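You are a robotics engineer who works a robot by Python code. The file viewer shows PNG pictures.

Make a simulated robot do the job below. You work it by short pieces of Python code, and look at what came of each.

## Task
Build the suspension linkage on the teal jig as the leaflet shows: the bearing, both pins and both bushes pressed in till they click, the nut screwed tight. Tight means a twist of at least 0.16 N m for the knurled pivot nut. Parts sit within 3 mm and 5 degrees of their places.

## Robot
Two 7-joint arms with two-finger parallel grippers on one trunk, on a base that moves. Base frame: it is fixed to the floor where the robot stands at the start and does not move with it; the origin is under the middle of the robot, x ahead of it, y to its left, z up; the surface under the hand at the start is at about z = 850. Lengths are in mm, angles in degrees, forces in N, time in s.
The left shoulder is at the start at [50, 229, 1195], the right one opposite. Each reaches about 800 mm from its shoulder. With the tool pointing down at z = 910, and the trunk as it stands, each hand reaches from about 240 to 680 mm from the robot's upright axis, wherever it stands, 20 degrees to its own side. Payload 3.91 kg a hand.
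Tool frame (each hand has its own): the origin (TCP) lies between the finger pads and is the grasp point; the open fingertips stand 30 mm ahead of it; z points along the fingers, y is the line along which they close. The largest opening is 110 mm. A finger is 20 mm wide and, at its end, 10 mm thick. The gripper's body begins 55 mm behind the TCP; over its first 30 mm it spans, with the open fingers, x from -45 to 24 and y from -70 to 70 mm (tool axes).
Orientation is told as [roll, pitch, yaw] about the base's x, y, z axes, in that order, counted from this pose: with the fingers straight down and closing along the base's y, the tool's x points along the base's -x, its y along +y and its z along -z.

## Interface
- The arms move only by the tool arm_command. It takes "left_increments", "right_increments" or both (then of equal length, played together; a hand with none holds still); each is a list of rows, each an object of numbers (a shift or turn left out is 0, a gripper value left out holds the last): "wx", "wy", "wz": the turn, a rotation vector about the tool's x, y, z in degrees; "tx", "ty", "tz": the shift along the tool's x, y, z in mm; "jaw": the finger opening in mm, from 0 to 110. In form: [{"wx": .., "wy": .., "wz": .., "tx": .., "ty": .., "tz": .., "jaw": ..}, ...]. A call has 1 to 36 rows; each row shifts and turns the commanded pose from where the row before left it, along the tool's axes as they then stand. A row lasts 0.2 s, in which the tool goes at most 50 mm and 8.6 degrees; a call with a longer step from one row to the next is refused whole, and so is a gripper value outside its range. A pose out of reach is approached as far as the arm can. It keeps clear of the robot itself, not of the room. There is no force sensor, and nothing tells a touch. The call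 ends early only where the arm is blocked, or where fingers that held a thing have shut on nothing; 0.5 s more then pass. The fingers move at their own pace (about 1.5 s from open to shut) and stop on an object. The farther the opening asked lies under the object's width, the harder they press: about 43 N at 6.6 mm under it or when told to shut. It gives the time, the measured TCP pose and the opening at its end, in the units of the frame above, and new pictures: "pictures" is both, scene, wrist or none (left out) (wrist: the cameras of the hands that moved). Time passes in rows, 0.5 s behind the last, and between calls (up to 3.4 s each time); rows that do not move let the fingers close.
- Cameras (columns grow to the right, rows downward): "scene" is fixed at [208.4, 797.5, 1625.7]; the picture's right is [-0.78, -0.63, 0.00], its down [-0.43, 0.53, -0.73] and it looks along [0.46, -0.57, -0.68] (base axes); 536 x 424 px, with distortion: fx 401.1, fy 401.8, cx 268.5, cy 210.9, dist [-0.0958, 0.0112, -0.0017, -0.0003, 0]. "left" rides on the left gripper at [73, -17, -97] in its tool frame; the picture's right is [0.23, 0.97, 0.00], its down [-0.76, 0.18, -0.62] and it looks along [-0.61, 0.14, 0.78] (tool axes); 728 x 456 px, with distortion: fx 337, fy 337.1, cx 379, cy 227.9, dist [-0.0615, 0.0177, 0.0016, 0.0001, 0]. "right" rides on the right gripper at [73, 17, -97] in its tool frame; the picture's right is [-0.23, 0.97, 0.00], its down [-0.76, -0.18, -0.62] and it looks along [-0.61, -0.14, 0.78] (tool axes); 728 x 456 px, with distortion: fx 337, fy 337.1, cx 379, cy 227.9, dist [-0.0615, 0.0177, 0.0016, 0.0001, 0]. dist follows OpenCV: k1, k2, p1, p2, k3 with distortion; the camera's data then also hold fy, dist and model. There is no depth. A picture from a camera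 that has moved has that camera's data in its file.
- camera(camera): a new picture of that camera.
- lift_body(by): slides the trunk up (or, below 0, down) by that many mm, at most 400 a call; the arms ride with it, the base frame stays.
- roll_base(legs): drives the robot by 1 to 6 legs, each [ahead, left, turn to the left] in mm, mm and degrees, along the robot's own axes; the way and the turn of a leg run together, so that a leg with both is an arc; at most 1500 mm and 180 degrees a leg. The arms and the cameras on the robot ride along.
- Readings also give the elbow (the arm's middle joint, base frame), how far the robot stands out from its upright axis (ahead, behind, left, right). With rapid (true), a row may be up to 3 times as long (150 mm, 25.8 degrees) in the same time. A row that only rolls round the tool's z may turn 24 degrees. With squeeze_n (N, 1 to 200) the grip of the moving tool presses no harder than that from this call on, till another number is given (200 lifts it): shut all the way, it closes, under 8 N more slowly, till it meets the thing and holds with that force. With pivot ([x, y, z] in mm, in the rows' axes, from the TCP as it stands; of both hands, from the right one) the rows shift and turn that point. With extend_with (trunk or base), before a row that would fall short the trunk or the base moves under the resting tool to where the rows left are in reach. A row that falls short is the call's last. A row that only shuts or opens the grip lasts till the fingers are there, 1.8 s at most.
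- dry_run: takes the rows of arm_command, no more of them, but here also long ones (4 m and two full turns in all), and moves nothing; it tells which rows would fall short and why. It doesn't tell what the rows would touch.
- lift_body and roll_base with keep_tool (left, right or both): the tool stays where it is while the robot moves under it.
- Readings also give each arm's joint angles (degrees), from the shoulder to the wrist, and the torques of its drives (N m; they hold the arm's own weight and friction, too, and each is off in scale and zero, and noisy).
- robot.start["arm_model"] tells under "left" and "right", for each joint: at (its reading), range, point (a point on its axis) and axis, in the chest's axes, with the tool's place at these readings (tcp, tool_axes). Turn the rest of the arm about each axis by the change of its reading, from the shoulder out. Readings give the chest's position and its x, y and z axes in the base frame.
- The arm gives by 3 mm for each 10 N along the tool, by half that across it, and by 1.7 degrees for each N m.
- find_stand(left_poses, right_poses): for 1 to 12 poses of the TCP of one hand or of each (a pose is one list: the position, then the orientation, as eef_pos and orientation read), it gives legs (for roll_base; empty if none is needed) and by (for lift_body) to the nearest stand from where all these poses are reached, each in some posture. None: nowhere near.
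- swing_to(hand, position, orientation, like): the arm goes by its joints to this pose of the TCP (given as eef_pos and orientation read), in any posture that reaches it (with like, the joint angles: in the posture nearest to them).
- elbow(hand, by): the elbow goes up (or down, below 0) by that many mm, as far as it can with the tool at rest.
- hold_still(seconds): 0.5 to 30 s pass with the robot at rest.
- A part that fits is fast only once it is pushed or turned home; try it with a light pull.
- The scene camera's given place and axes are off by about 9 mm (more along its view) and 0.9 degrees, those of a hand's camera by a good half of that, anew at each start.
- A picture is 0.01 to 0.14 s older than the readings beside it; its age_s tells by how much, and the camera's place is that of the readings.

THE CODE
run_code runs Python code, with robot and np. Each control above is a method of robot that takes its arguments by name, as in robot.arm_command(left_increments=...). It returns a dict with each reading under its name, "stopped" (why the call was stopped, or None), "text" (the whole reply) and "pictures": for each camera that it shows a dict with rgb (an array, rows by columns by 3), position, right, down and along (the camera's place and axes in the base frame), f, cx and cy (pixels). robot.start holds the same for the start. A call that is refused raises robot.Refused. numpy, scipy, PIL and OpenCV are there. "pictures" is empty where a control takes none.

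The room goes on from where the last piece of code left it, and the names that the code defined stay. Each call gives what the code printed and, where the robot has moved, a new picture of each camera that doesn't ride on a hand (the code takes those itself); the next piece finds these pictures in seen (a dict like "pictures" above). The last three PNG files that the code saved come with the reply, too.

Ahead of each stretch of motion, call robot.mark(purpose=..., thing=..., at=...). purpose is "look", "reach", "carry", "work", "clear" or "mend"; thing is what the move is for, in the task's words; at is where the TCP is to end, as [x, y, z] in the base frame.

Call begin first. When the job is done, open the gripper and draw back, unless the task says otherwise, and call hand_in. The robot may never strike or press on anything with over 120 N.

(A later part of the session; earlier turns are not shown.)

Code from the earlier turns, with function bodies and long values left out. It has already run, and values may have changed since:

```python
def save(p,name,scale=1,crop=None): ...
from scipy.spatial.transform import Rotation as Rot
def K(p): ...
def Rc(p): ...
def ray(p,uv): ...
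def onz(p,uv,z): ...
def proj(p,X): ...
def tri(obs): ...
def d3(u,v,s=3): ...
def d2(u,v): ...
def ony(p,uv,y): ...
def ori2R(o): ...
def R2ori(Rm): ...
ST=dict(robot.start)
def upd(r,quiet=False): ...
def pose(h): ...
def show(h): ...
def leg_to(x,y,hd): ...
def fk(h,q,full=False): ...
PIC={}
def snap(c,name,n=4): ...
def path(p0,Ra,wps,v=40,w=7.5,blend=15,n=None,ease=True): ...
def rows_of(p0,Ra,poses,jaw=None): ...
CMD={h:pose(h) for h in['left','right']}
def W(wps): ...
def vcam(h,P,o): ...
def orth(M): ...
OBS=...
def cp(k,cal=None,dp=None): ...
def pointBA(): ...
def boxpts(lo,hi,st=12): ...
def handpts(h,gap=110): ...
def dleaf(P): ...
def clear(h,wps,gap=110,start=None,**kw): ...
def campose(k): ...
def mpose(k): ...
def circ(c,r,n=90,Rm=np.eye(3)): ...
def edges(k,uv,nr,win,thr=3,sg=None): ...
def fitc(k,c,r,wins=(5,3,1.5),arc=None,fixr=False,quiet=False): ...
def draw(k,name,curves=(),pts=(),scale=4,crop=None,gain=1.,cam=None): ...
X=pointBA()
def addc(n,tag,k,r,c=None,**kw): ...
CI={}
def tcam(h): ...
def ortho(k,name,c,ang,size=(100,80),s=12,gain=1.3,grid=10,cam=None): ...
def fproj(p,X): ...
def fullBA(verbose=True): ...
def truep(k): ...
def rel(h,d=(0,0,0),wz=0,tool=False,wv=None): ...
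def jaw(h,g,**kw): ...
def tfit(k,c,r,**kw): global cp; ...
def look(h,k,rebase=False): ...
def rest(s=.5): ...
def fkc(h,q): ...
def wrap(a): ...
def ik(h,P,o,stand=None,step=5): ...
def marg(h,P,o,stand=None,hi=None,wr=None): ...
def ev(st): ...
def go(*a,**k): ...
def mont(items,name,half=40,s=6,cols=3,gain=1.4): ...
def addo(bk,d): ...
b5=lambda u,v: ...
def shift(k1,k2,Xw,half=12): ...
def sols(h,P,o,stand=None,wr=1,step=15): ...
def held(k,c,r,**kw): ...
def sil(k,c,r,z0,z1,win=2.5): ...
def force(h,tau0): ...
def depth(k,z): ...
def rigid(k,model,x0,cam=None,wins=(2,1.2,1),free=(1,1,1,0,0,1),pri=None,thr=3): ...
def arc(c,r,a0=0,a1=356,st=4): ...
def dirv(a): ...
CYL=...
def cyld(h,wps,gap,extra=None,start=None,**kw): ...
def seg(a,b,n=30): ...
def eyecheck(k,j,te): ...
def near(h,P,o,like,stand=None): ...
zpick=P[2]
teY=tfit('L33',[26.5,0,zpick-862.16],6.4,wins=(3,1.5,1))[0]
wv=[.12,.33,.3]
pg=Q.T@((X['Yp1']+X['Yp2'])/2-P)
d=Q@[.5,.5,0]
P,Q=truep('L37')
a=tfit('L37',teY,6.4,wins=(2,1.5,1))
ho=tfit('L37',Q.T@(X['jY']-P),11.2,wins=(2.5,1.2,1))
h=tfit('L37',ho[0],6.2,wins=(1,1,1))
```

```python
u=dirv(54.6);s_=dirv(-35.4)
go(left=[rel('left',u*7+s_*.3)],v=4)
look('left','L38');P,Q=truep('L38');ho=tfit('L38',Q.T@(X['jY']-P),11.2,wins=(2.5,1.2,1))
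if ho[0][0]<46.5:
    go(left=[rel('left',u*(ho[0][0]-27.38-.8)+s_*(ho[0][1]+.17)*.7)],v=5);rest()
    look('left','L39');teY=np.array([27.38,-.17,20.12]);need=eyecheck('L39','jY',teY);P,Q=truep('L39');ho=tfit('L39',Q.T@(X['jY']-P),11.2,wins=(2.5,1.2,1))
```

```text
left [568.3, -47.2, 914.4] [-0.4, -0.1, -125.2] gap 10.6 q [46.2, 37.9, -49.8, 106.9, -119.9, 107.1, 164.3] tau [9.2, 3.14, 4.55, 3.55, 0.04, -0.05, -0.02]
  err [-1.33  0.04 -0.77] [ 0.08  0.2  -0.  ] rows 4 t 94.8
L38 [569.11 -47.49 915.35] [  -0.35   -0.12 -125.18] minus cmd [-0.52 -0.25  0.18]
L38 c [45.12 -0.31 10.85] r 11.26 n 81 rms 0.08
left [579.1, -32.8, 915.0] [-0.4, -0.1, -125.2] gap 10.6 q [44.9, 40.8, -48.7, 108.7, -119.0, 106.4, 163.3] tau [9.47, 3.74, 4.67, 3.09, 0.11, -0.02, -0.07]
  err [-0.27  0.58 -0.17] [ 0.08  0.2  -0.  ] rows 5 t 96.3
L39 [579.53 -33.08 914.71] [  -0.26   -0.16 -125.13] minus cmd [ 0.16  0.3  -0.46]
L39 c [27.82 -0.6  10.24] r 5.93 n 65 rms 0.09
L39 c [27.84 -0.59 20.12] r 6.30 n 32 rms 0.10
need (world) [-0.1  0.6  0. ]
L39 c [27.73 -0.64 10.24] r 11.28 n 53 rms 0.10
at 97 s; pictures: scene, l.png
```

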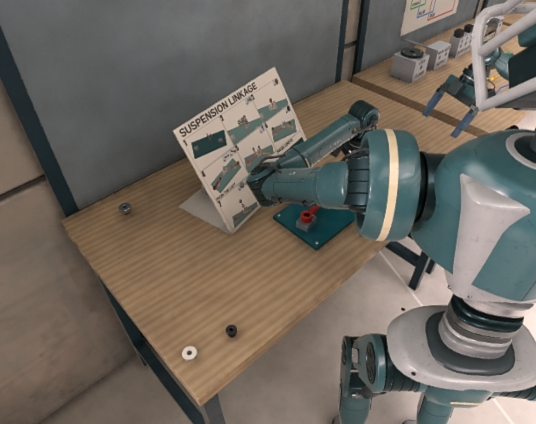

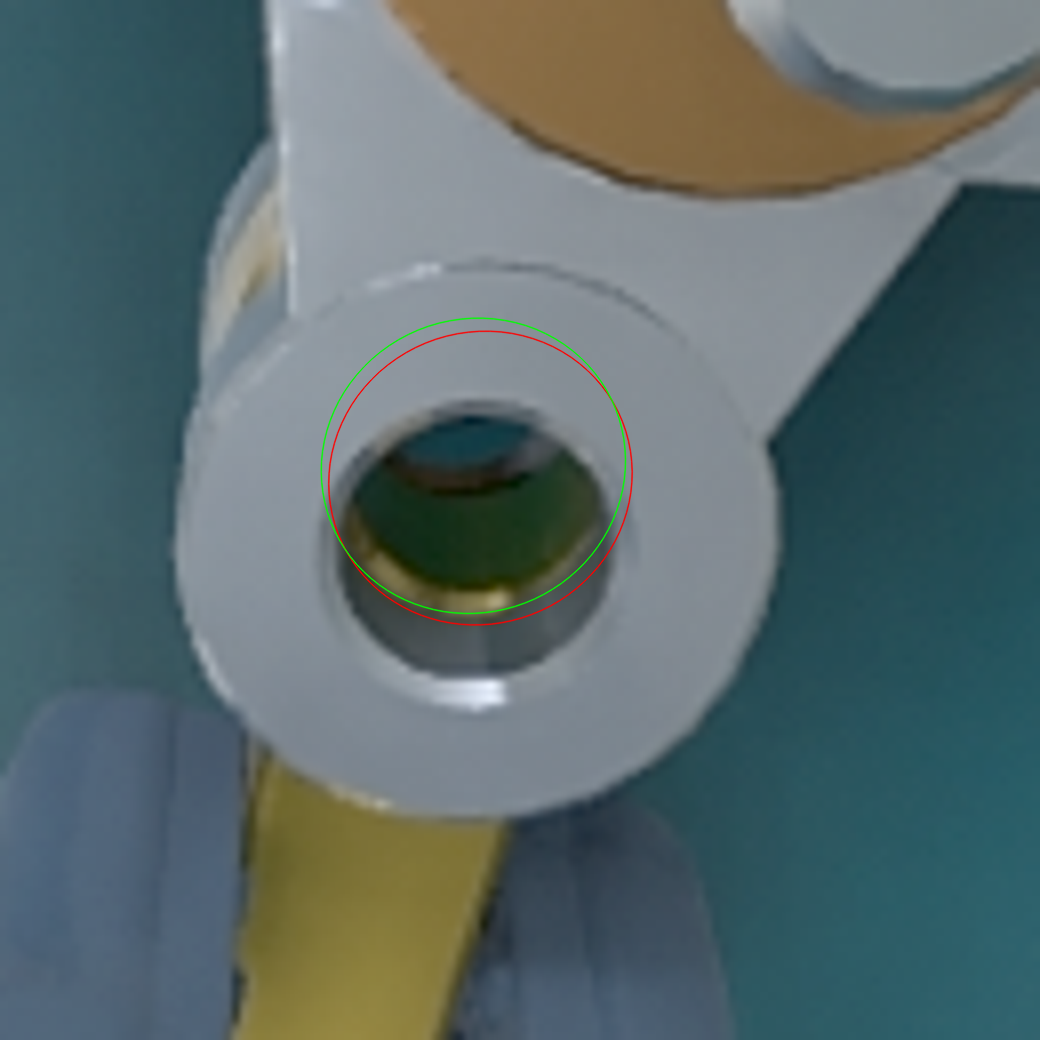

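```python
go(left=[rel('left',[-.15,.5,-.3])],n=1);look('left','L40');P,Q=truep('L40');ho=tfit('L40',Q.T@(X['jY']-P),11.2,wins=(2.5,1.2,1))
if np.linalg.norm((ho[0]-teY)[:2])<.7:
    robot.mark(purpose='clear',thing='yellow link',at=[575,-45,965])
    jaw('left',32);look('left','L41');eyecheck('L41','jY',teY);save(PIC['L41'],'a.png',3.5,(250,0,520,320))
KP=dict(pin1=([704,-276,920],[130,160,200,235]),pin2=([696,-326,920],[130,160,200,235]),pin2h=([696,-326,965],[130,160,200,235]),R=([611,53,940],[130,160,200,235]),Rh=([611,53,985],[130,160,200,235]),Y=([595,-10,940],[130,160,200,235]),Yh=([595,-10,985],[130,160,200,235]),bush1=([475,90,895],[60,100,140]),eyeY=([546,-80,935],[60,100,140]),eyeR=([604,163,935],[100,140,200]),bush2=([545,512,895],[130,200]),wash=([580,601,883],[130,200]))
for st in[(175,215,-57,1193),(175,120,-57,1193),(150,80,-57,1193),(130,60,-57,1193),(130,30,-50,1193),(140,0,-45,1193),(110,0,-50,1193),(150,-30,-35,1193)]:
    print(st,{k:max(marg('left',P,[0,0,y],st,False,1)[0] for y in ys) for k,(P,ys) in KP.items()},marg('right',*CMD['right'],st)[0])
```

```text
left [579.3, -32.8, 915.0] [-0.3, -0.1, -125.1] gap 10.6 q [44.9, 40.8, -48.7, 108.6, -119.0, 106.4, 163.3] tau [9.38, 3.09, 4.45, 3.47, 0.05, -0.06, -0.01]
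  err [0.08 0.08 0.13] [0.02 0.12 0.1 ] rows 1 t 97.0
L40 [579.53 -33.14 914.71] [  -0.26   -0.16 -125.13] minus cmd [ 0.32 -0.26 -0.16]
L40 c [27.8  -0.9  10.24] r 11.10 n 70 rms 0.10
(175, 215, -57, 1193) {'pin1': -99, 'pin2': -99, 'pin2h': -99, 'R': 22, 'Rh': 21, 'Y': 32, 'Yh': 30, 'bush1': 4, 'eyeY': 39, 'eyeR': 6, 'bush2': 12, 'wash': 32} 36
(175, 120, -57, 1193) {'pin1': 39, 'pin2': -99, 'pin2h': 13, 'R': 9, 'Rh': 8, 'Y': 15, 'Yh': 14, 'bush1': -10, 'eyeY': 21, 'eyeR': -1, 'bush2': 29, 'wash': 50} 43
(150, 80, -57, 1193) {'pin1': 39, 'pin2': 33, 'pin2h': 35, 'R': 9, 'Rh': 8, 'Y': 13, 'Yh': 12, 'bush1': -12, 'eyeY': 17, 'eyeR': 4, 'bush2': 40, 'wash': 36} 39
(130, 60, -57, 1193) {'pin1': 40, 'pin2': 37, 'pin2h': 35, 'R': 12, 'Rh': 10, 'Y': 14, 'Yh': 13, 'bush1': -10, 'eyeY': 16, 'eyeR': 8, 'bush2': 46, 'wash': 48} 35
(130, 30, -50, 1193) {'pin1': 39, 'pin2': 34, 'pin2h': 35, 'R': 14, 'Rh': 13, 'Y': 16, 'Yh': 15, 'bush1': -9, 'eyeY': 17, 'eyeR': 10, 'bush2': 49, 'wash': 48} 44
(140, 0, -45, 1193) {'pin1': 39, 'pin2': 36, 'pin2h': 36, 'R': 13, 'Rh': 12, 'Y': 15, 'Yh': 14, 'bush1': -10, 'eyeY': 16, 'eyeR': 10, 'bush2': 51, 'wash': 50} 41
(110, 0, -50, 1193) {'pin1': 39, 'pin2': 38, 'pin2h': 35, 'R': 16, 'Rh': 15, 'Y': 17, 'Yh': 16, 'bush1': -7, 'eyeY': 16, 'eyeR': 15, 'bush2': 50, 'wash': 17} 39
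(150, -30, -35, 1193) {'pin1': 37, 'pin2': 24, 'pin2h': 26, 'R': 16, 'Rh': 15, 'Y': 18, 'Yh': 17, 'bush1': -7, 'eyeY': 18, 'eyeR': 13, 'bush2': 44, 'wash': 43} 27
at 97 s; pictures: scene
```

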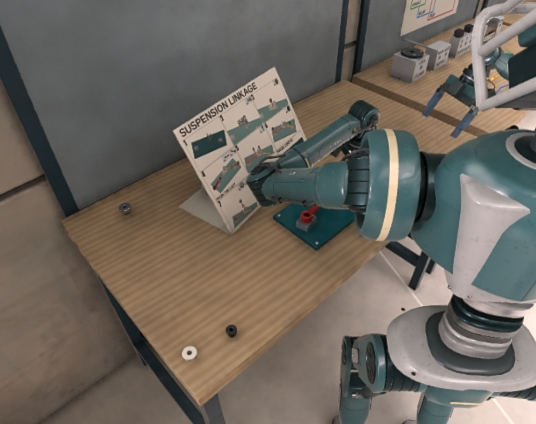

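```python
robot.mark(purpose='clear',thing='yellow link',at=[575,-45,965])
jaw('left',32);look('left','L41');eyecheck('L41','jY',teY);save(PIC['L41'],'a.png',3.5,(250,0,520,320))
save(PIC['R16'],'r.png',7,(30,50,200,180))
```

```text
left [579.3, -32.9, 915.1] [-0.3, -0.1, -125.1] gap 31.8 q [44.9, 40.8, -48.7, 108.6, -119.0, 106.4, 163.3] tau [9.15, 3.26, 4.19, 3.78, 0.07, 0.01, -0.01]
L41 [579.54 -33.19 914.76] [  -0.25   -0.16 -125.13] minus cmd [ 0.32 -0.31 -0.11]
L41 c [27.82 -0.69 10.29] r 5.88 n 64 rms 0.10
L41 c [27.86 -0.2  20.12] r 6.30 n 17 rms 0.09
need (world) [-0.17  0.66  0.  ]
at 98 s; pictures: scene, l.png, a.png, r.png
```

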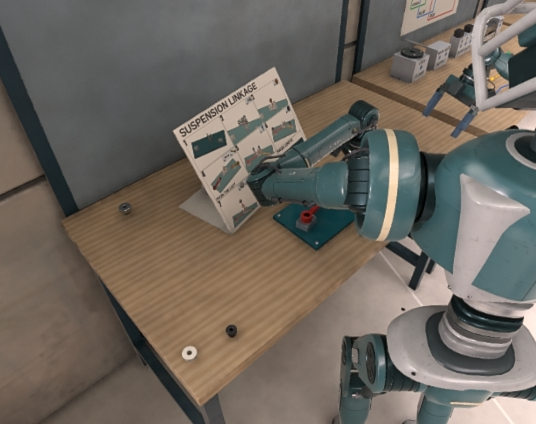

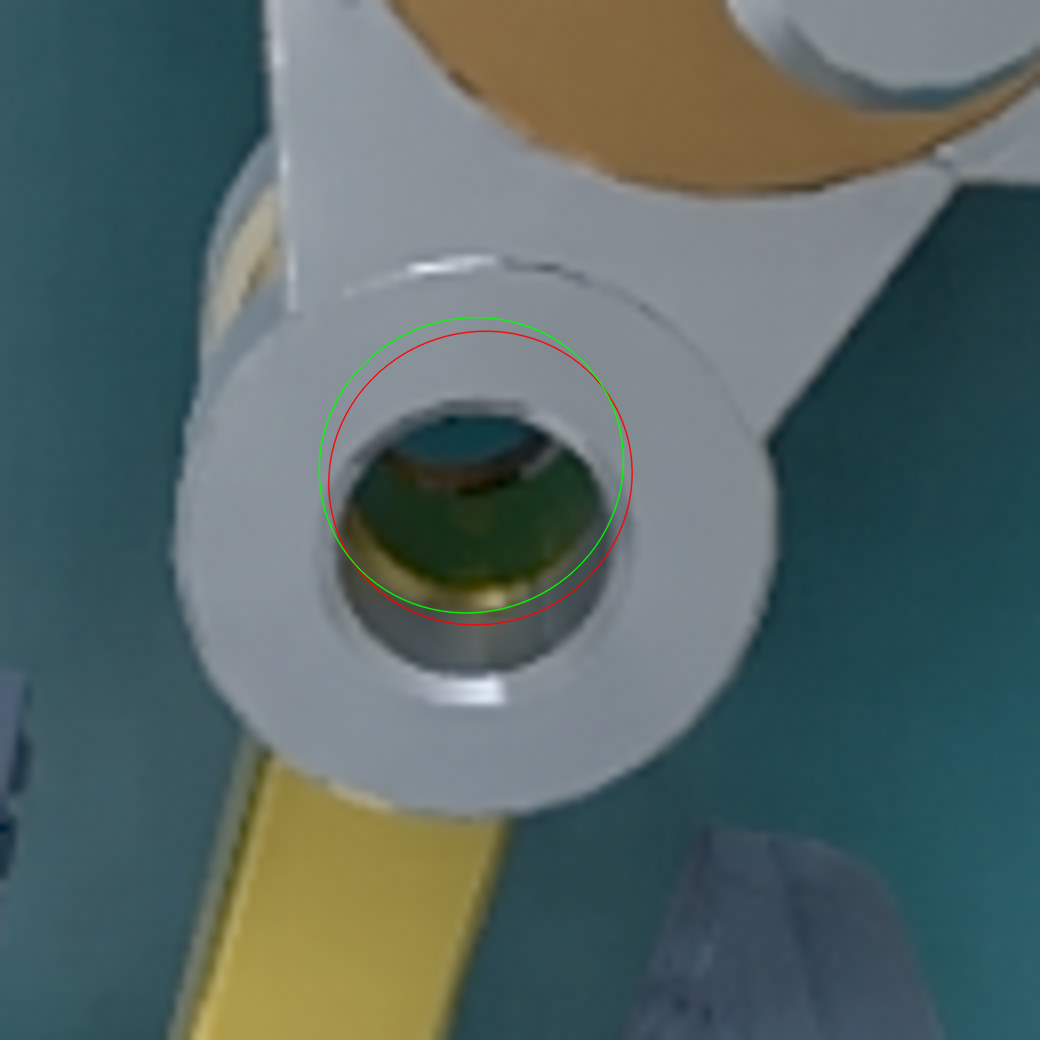

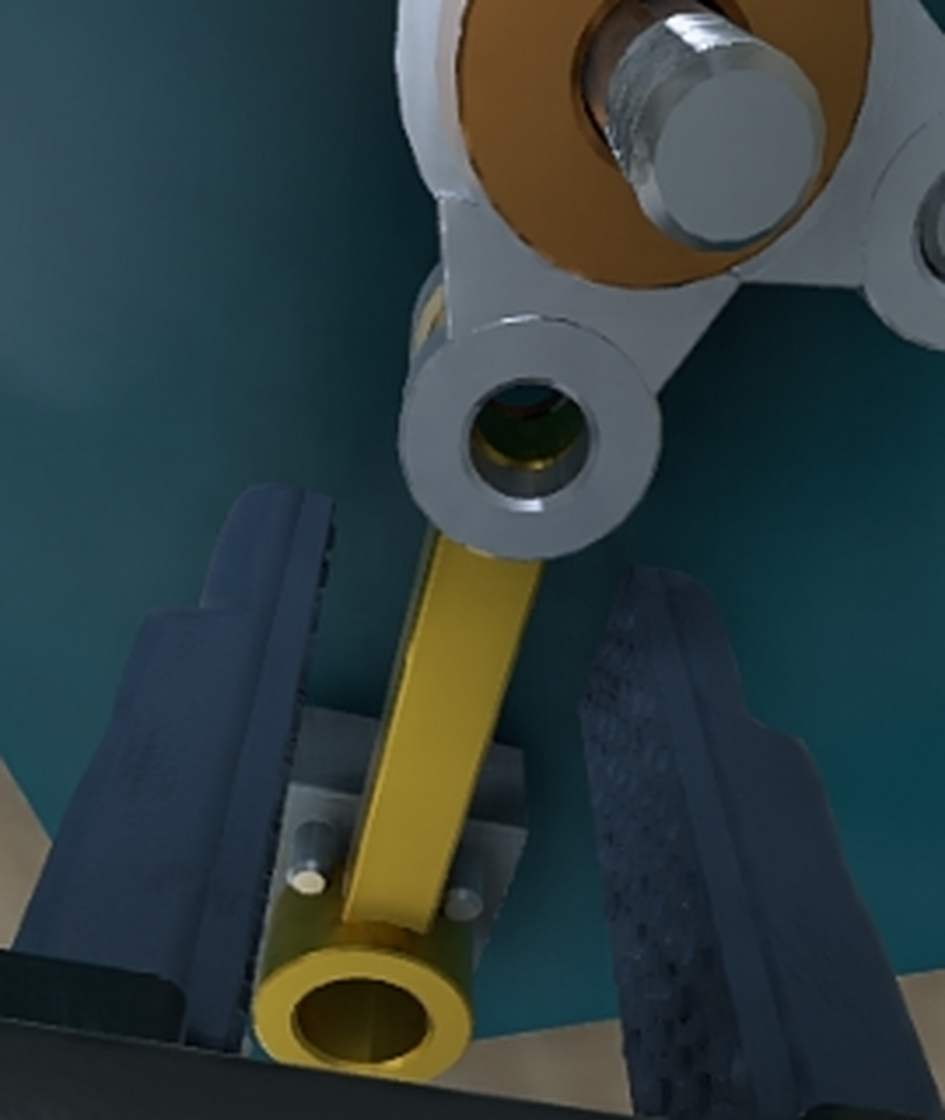

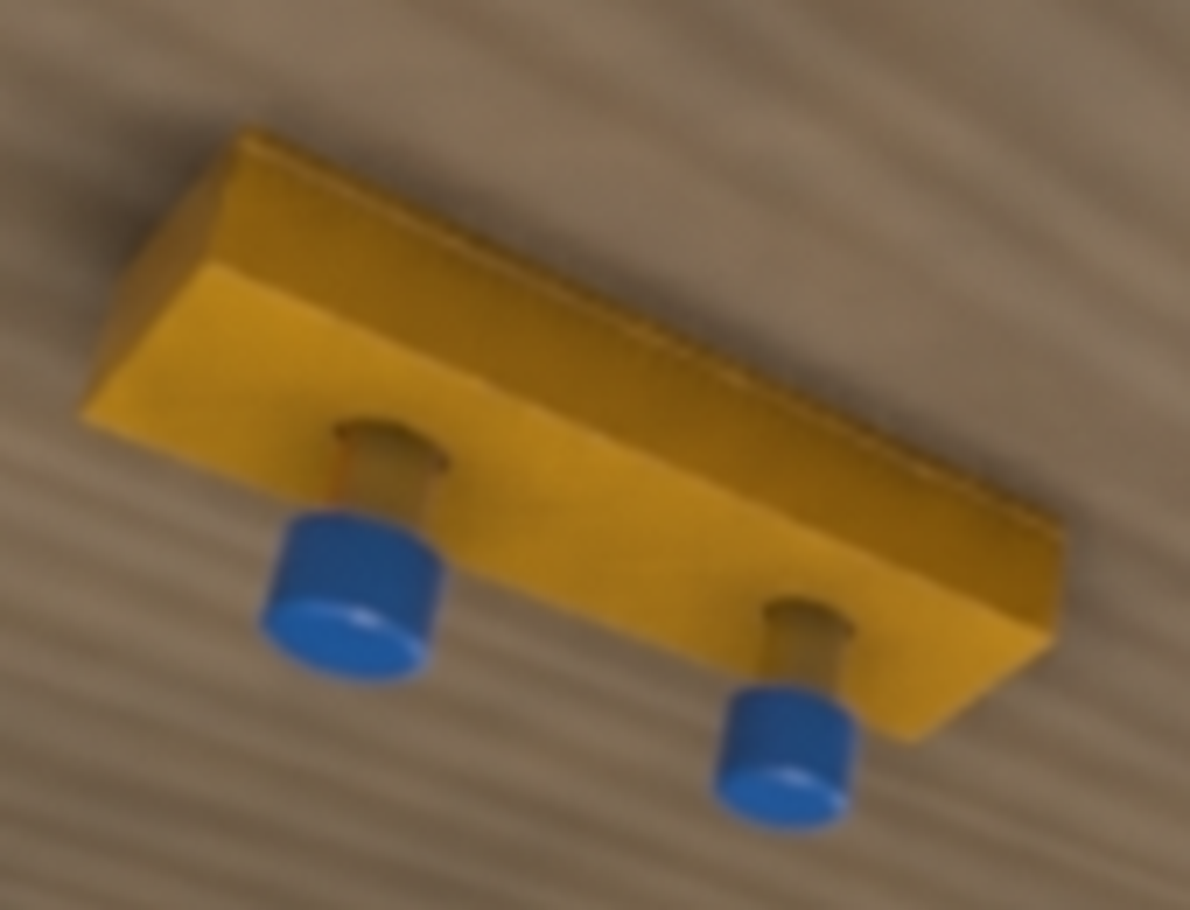

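```python
CMD['left']=(CMD['left'][0]+[-.2,0,0],Rot.from_rotvec([0,.05,0],degrees=True).as_matrix()@CMD['left'][1])
CYL['yelB']=(546.2,-79.6,15.5,901.5);CYL['pin1']=(704,-276,8,901);CYL['pin2']=(696.5,-326,8,901)
w1=[([578.5,-33.5,950],[0,0,234.6]),([665,-90,975],[0,0,160])]
clear('left',w1,gap=32,blend=10);cyld('left',w1,32,blend=10)
robot.mark(purpose='reach',thing='pin',at=[704,-276,920])
go(left=w1,blend=10,w=8.3);print(ST['left_elbow'])
r=upd(robot.elbow(hand='left',by=float(1170-ST['left_elbow'][2])));show('left');print(ST['left_elbow'])
st=(130,30,-50);lg=leg_to(*st);b0=np.array(ST['robot x, y, heading']);P,Q=pose('left')
Rz=Rot.from_euler('z',lg[2],degrees=True).as_matrix();P2=Rz@(P-[b0[0],b0[1],0])+[st[0],st[1],0];print(lg,P2);clear('left',[(P2,Rz@Q)],gap=32)
```

```text
leaflet 91 other hand 150 zmin 887.7
{'post': 33.6, 'hub': 24.0, 'R': 63.4, 'Y': 11.7, 'D': 33.4, 'bush1': 119.2, 'redB': 159.8, 'yelB': 33.8, 'pin1': 159.3, 'pin2': 205.5}
left [666.4, -90.7, 974.0] [-0.2, 0.2, 159.9] gap 31.8 q [69.3, 41.4, -64.3, 86.4, -106.5, 100.4, 77.0] tau [12.05, 2.44, 5.03, 2.34, -0.02, -0.09, 0.03]
  err [ 1.4 -0.7 -1. ] [ 0.12 -0.26 -0.1 ] rows 12 t 100.6
[682.0, 207.4, 1115.5]
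left [663.8, -90.7, 975.6] [0.0, 0.1, 160.2] gap 31.8 q [84.4, 44.1, -86.4, 86.5, -94.3, 89.5, 79.5] tau [11.4, 1.13, 5.45, 0.03, 0.01, 0.1, -0.05]
[694.4, 207.5, 1168.4]
[123.12755209930926, -147.0000645006316, 7.0] [ 652.67 -215.13  975.6 ]
leaflet 91 other hand 77 zmin 945.0
at 102 s; pictures: scene
```

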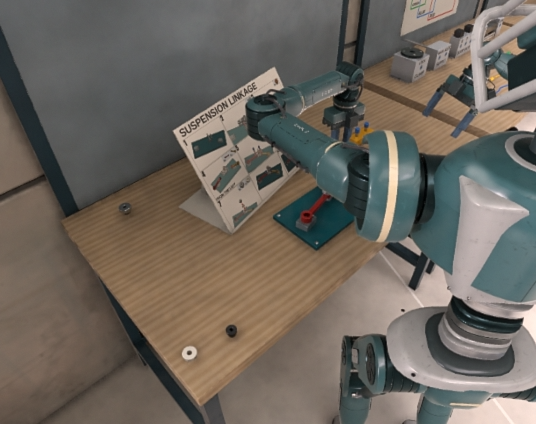

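```python
r=upd(robot.roll_base(legs=[lg],keep_tool='right'));print(r['text'])
look('left','L42');look('right','R17');CMD['left']=mpose('L42');CMD['right']=mpose('R17')
w1=[([697,-292,950],[0,0,85])];clear('left',w1,gap=40);cyld('left',w1,40)
go(left=w1,w=8.3,jl=44)
save(look('left','L43'),'l.png',2);save(look('right','R18'),'r.png',2)
```

```text
t: 106.2
left_eef_pos: [651.4, -216.0, 974.4]
left_orientation: [-0.1, 0.1, 167.0]
left_finger_gap: 31.8
left_joint angles: [83.9, 44.1, -86.4, 86.3, -94.6, 89.1, 79.3]
left_joint torques: [11.81, 0.87, 5.27, 0.41, 0.01, -0.06, 0.0]
left_elbow: [644.4, 85.3, 1170.7]
right_eef_pos: [438.2, -262.5, 1048.6]
right_orientation: [0.0, -31.9, 61.8]
right_finger_gap: 109.8
right_joint angles: [80.8, 19.5, -75.3, 92.9, 102.3, -77.5, -40.5]
right_joint torques: [14.0, -0.02, 6.68, 2.07, 0.09, 0.28, -0.02]
right_elbow: [109.8, -439.5, 1151.1]
trunk travel left (down, up): [-414.0, 89.0]
robot x, y, heading: [128.5, 29.4, -50.3]
stands out: [593.0, 295.0, 495.0, 378.0]
chest position: [128.9, 28.2, 1193.6]
chest axes: [[0.6396, -0.7687, 0.0002], [0.7687, 0.6396, -0.0001], [0.0, 0.0003, 1.0]]
L42 [ 651.89 -215.78  974.09] [ -0.15   0.19 166.98] minus cmd [ -13.11 -125.78   -0.91]
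R17 [ 438.45 -262.67 1049.74] [ -0.02 -31.86  61.72] minus cmd [-2.35  0.36  0.42]
leaflet 136 other hand 72 zmin 920.0
{'post': 193.2, 'hub': 183.4, 'R': 228.1, 'Y': 173.1, 'D': 170.4, 'bush1': 319.2, 'redB': 335.8, 'yelB': 137.2, 'pin1': 20.3, 'pin2': 28.8}
left [696.5, -293.0, 949.4] [0.0, 0.1, 84.9] gap 43.9 q [83.3, 26.8, -87.6, 54.2, -94.4, 86.0, -17.3] tau [14.58, 0.24, 4.38, 0.57, -0.03, 0.04, 0.03]
  err [-0.5 -1.  -0.6] [-0.1   0.01 -0.1 ] rows 12 t 109.1
L43 [ 696.22 -292.68  949.88] [ 0.02  0.07 84.92] minus cmd [-0.78 -0.68 -0.12]
R18 [ 438.44 -263.16 1049.6 ] [ -0.01 -31.82  61.56] minus cmd [-0.   -0.5  -0.14]
at 109 s; pictures: scene, l.png, r.png
```

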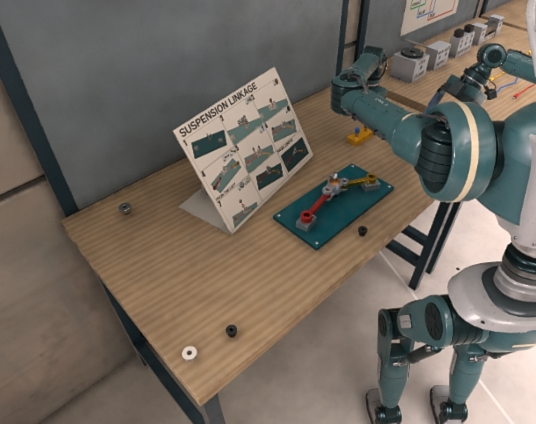

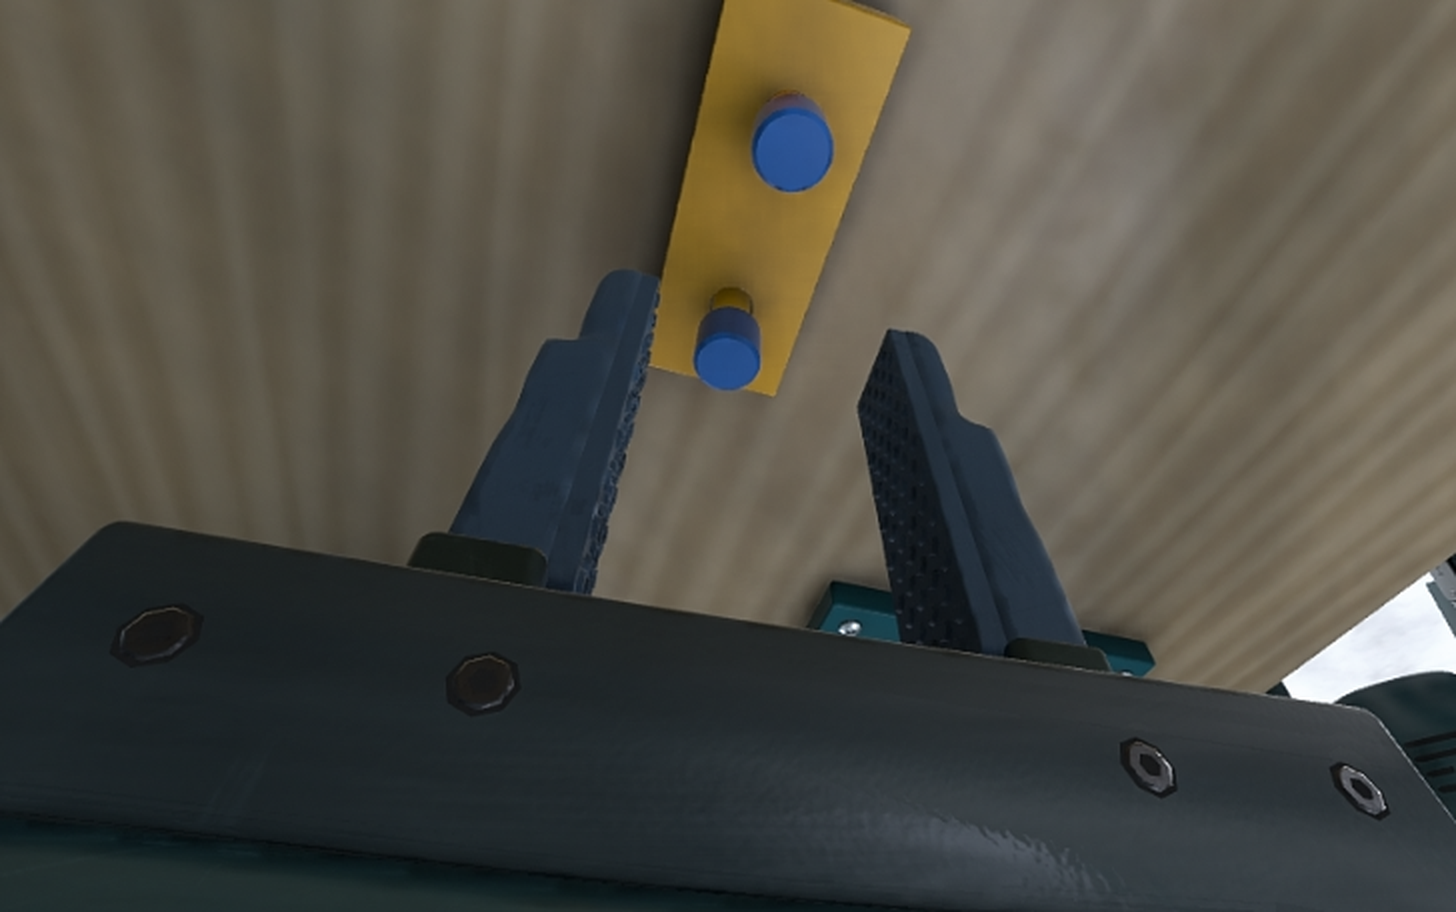

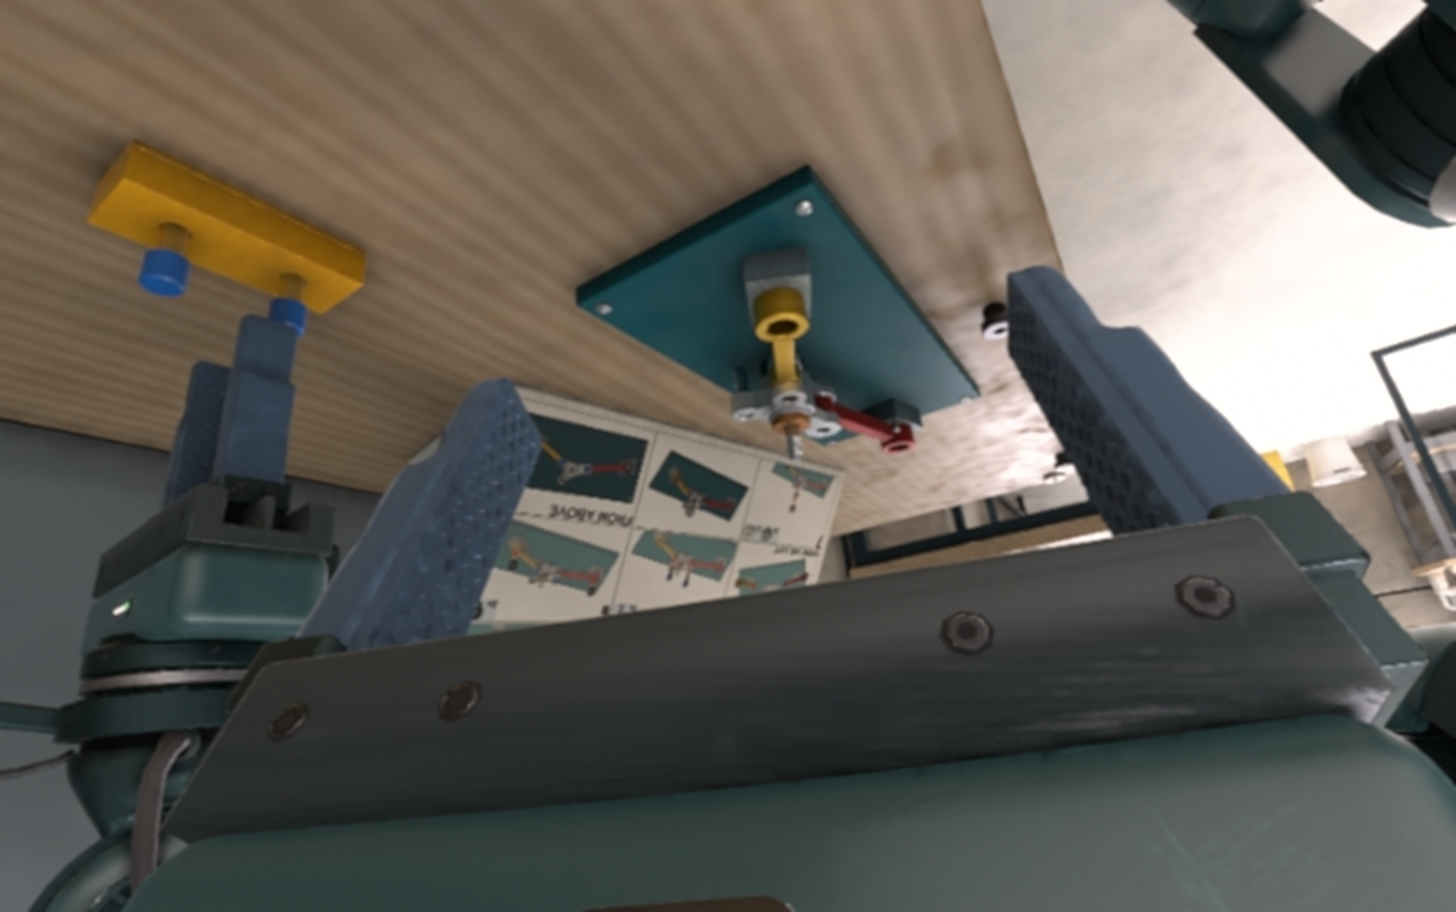

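```python
OBS['pin1']['L43']=d2(727,362);OBS['pin2']['L43']=d2(793,153);OBS['sFR']['L43']=d2(850,629)
qs=[addc(n,'o','L43',7.5,c=onz(cp('L43'),OBS[n]['L43'],900.5),wins=(1.5,1.2,1)) for n in('pin1','pin2')]
b7=lambda u,v:('R16',tuple(np.array(d3(u,v,7))+[30,50]))
for n,uv in dict(pin1=(782,801),pin2=(345,645)).items():print(n,tri([(cp('R16'),b7(*uv)[1]),(cp('L43'),proj(cp('L43'),fitc('L43',onz(cp('L43'),OBS[n]['L43'],900.5),7.5,wins=(1.5,1.2,1),quiet=True)[0]))]))
p1=fitc('L43',onz(cp('L43'),OBS['pin1']['L43'],900.5),7.5,wins=(1.5,1.2,1))[0];p2=fitc('L43',onz(cp('L43'),OBS['pin2']['L43'],900.5),7.5,wins=(1.5,1.2,1))[0]
draw('L43','a.png',pts=qs,curves=[circ(p1-[0,0,15],8),circ(p1-[0,0,30],5)],crop=(330,35,430,205),scale=7,gain=1.3)
draw('R16','r.png',curves=[circ(p-[0,0,z],r) for p in(p1,p2) for z,r in[(0,7.5),(15,8),(30,5)]],crop=(50,90,170,175),scale=10,gain=1.3)
```

```text
L43 c [ 703.06 -276.18  900.5 ] r 8.00 n 86 rms 0.09
L43 c [ 695.54 -325.23  900.5 ] r 7.39 n 75 rms 0.10
pin1 (array([ 703.13, -276.12,  901.46]), [array([-0.5, -0.4]), array([-0.2,  1.1])])
pin2 (array([ 695.66, -325.48,  901.96]), [array([-0.2, -0.1]), array([-0.1,  0.3])])
L43 c [ 703.06 -276.18  900.5 ] r 8.00 n 86 rms 0.09
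L43 c [ 695.54 -325.23  900.5 ] r 7.39 n 75 rms 0.10
at 109 s; pictures: a.png, r.png
```

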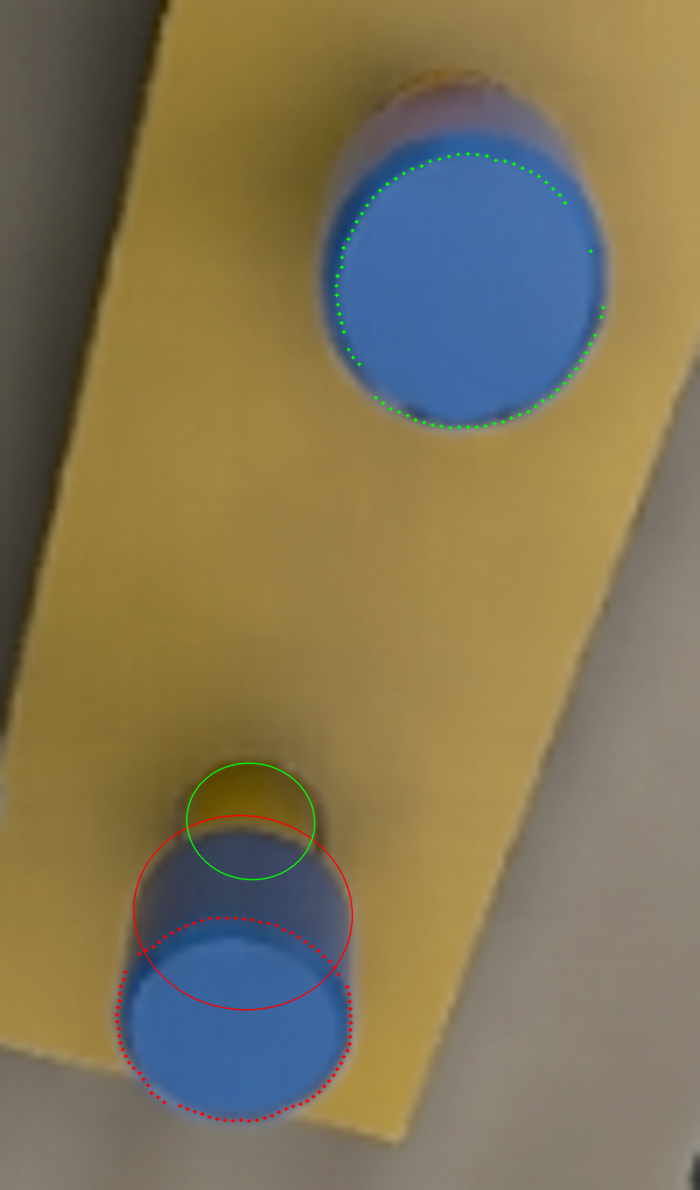

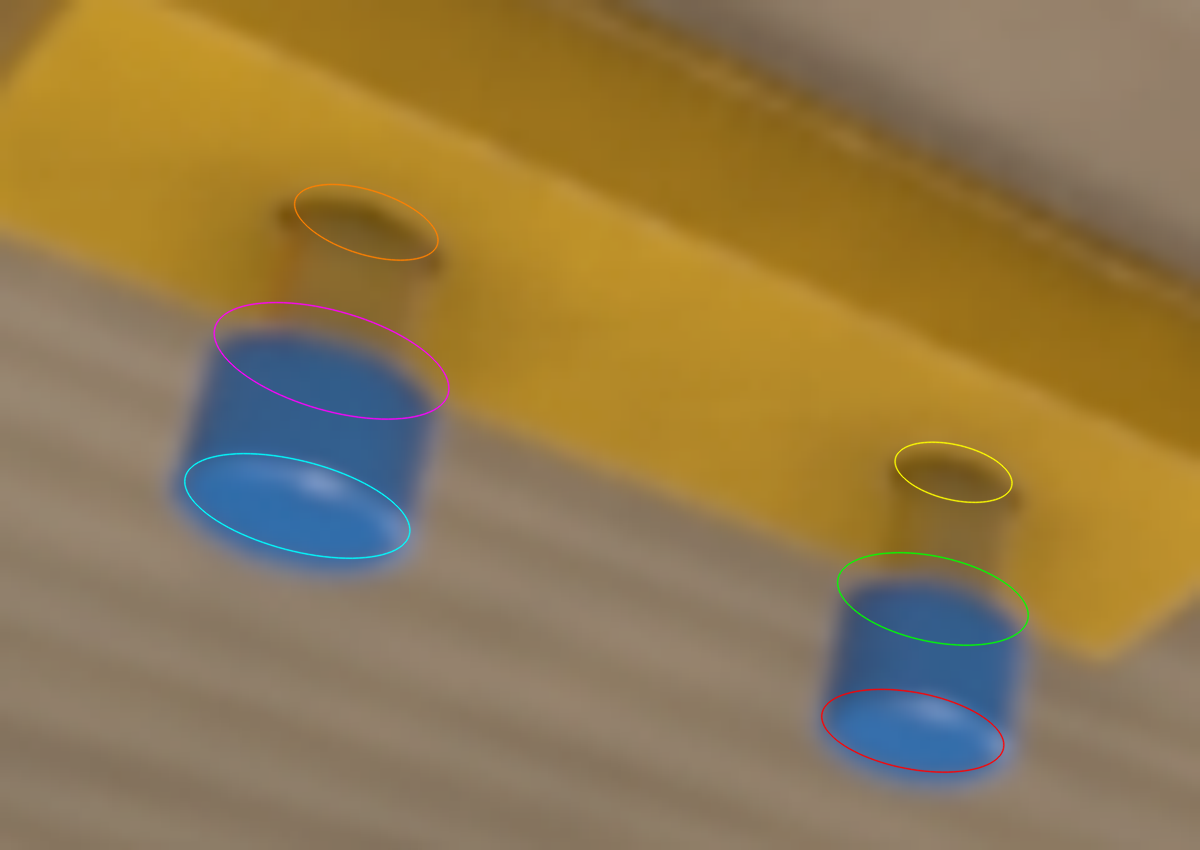

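```python
CI.pop(('pin1','o','L43'));CI.pop(('pin2','o','L43'))
CMD['left']=(CMD['left'][0]+[-.5,-.5,0],CMD['left'][1])
go(left=[([702.5,-278,938],[0,0,85]),([703.1,-276.4,923],[0,0,85])],v=15,blend=4,jl=30);rest()
look('left','L44');P,Q=truep('L44');a=tfit('L44',Q.T@([703.1,-276.4,902]-P),7.2,wins=(2.5,1.5,1))
draw('L44','a.png',pts=[a[2]],crop=(300,0,470,260),scale=4,gain=1.3);save(look('right','R19'),'r.png',8,(50,90,190,230))
```

```text
left [703.1, -274.6, 923.5] [0.0, 0.0, 84.9] gap 29.8 q [80.7, 29.6, -88.1, 56.6, -95.2, 83.3, -17.7] tau [13.96, 1.35, 4.3, 0.88, 0.03, -0.14, 0.02]
  err [0.  1.8 0.5] [ 0.   0.  -0.1] rows 4 t 110.1
L44 [ 703.06 -275.55  924.  ] [ 0.04  0.06 84.94] minus cmd [-0.04  0.85  1.  ]
L44 c [ 0.44 -0.11 22.01] r 7.11 n 74 rms 0.09
R19 [ 438.45 -263.11 1049.61] [ -0.01 -31.82  61.55] minus cmd [ 0.01 -0.45 -0.14]
at 111 s; pictures: scene, a.png, r.png
```

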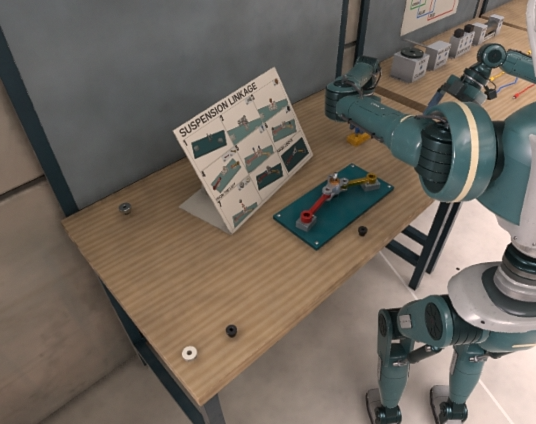

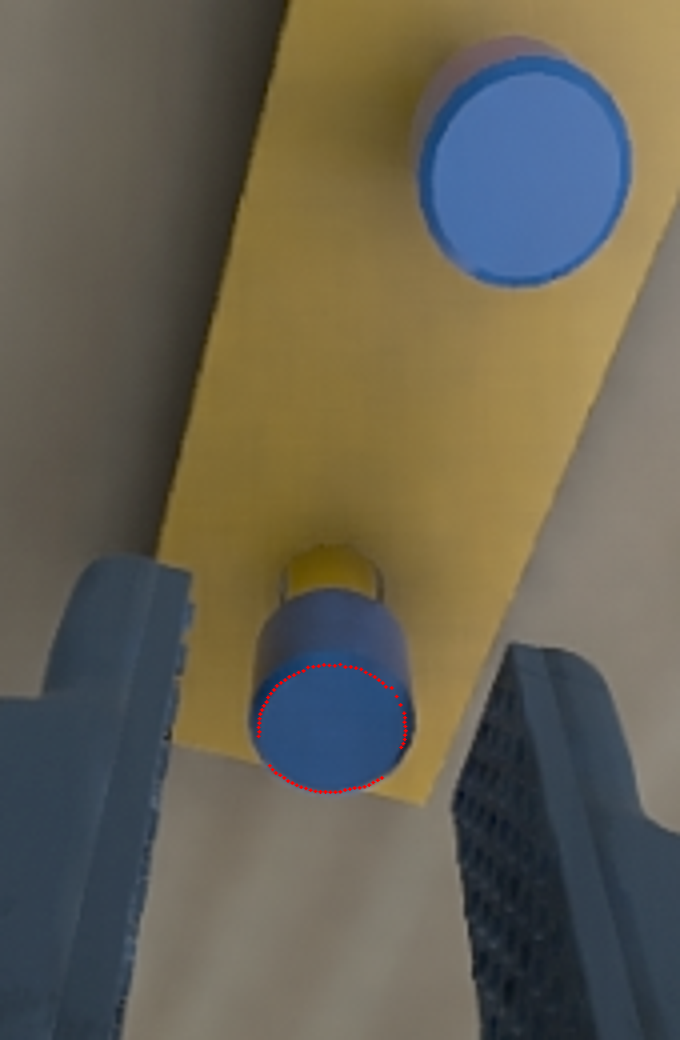

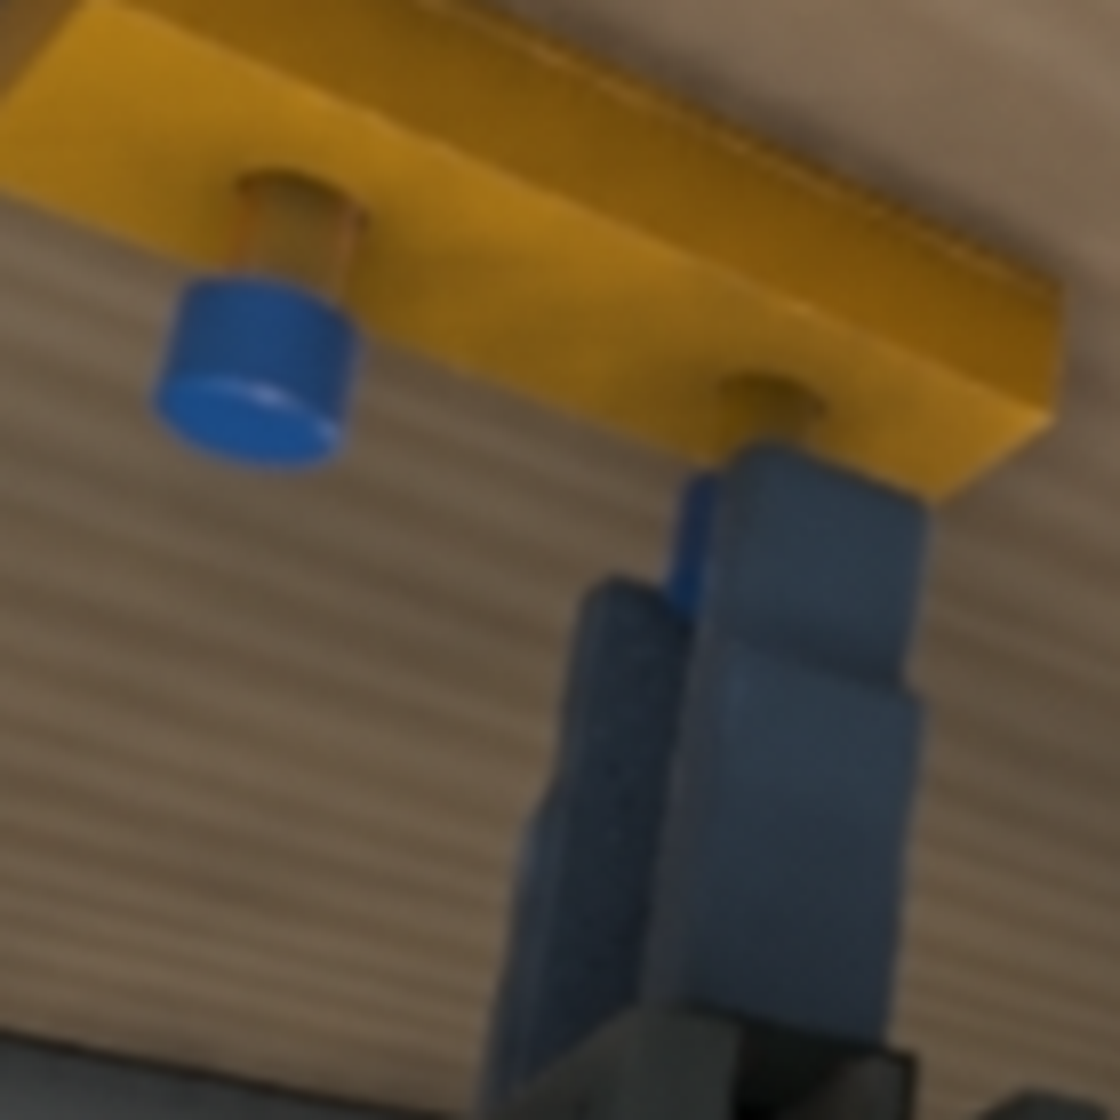

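```python
p2=fitc('L44',[695.6,-325.5,902],7.15,wins=(2.5,1.5,1))[0]
jaw('left',0);look('left','L45');tP=tfit('L45',a[0],7.15,wins=(2,1.5,1))[0]
robot.mark(purpose='carry',thing='pin',at=[611,53.5,943])
go(left=[rel('left',[0,0,40])],v=12)
look('left','L46');a=tfit('L46',tP,7.15,wins=(2,1.5,1));tP=a[0];look('right','R20')
P,Q=truep('L46')
draw('L46','a.png',pts=[a[2]],curves=[arc(tP+[0,0,z],r) for z,r in[(14,8),(44,5),(49,5)]],crop=(330,100,440,220),scale=8,gain=1.3,cam=tcam('left'))
draw('R20','r.png',curves=[P+arc(tP+[0,0,z],r)@Q.T for z,r in[(14,8),(44,5),(49,5)]],crop=(100,120,180,220),scale=10,gain=1.3)
```

```text
L44 c [ 695.74 -325.55  902.  ] r 7.35 n 62 rms 0.09
left [703.8, -275.3, 923.7] [0.0, 0.1, 84.9] gap 13.9 q [80.8, 29.6, -88.1, 56.6, -95.2, 83.3, -17.6] tau [13.82, 0.94, 4.3, 0.53, 0.07, -0.06, -0.02]
L45 [ 703.48 -275.86  923.89] [ 0.02  0.06 84.95] minus cmd [0.38 0.54 0.89]
L45 c [ 0.53 -0.09 22.01] r 7.07 n 73 rms 0.10
left [703.2, -276.5, 961.6] [0.0, 0.1, 84.9] gap 13.8 q [84.3, 30.2, -87.1, 58.0, -94.1, 87.4, -17.0] tau [14.13, 0.23, 4.47, 0.26, 0.02, -0.02, 0.0]
  err [ 0.1 -0.1 -1.4] [-0.1   0.01 -0.1 ] rows 5 t 112.9
L46 [ 703.36 -276.95  961.89] [ 0.04  0.03 84.94] minus cmd [ 0.26 -0.55 -1.11]
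L46 c [ 0.53  0.05 22.01] r 7.10 n 70 rms 0.10
R20 [ 438.44 -263.16 1049.56] [  0.05 -31.82  61.55] minus cmd [-0.   -0.49 -0.19]
at 113 s; pictures: scene, a.png, r.png
```

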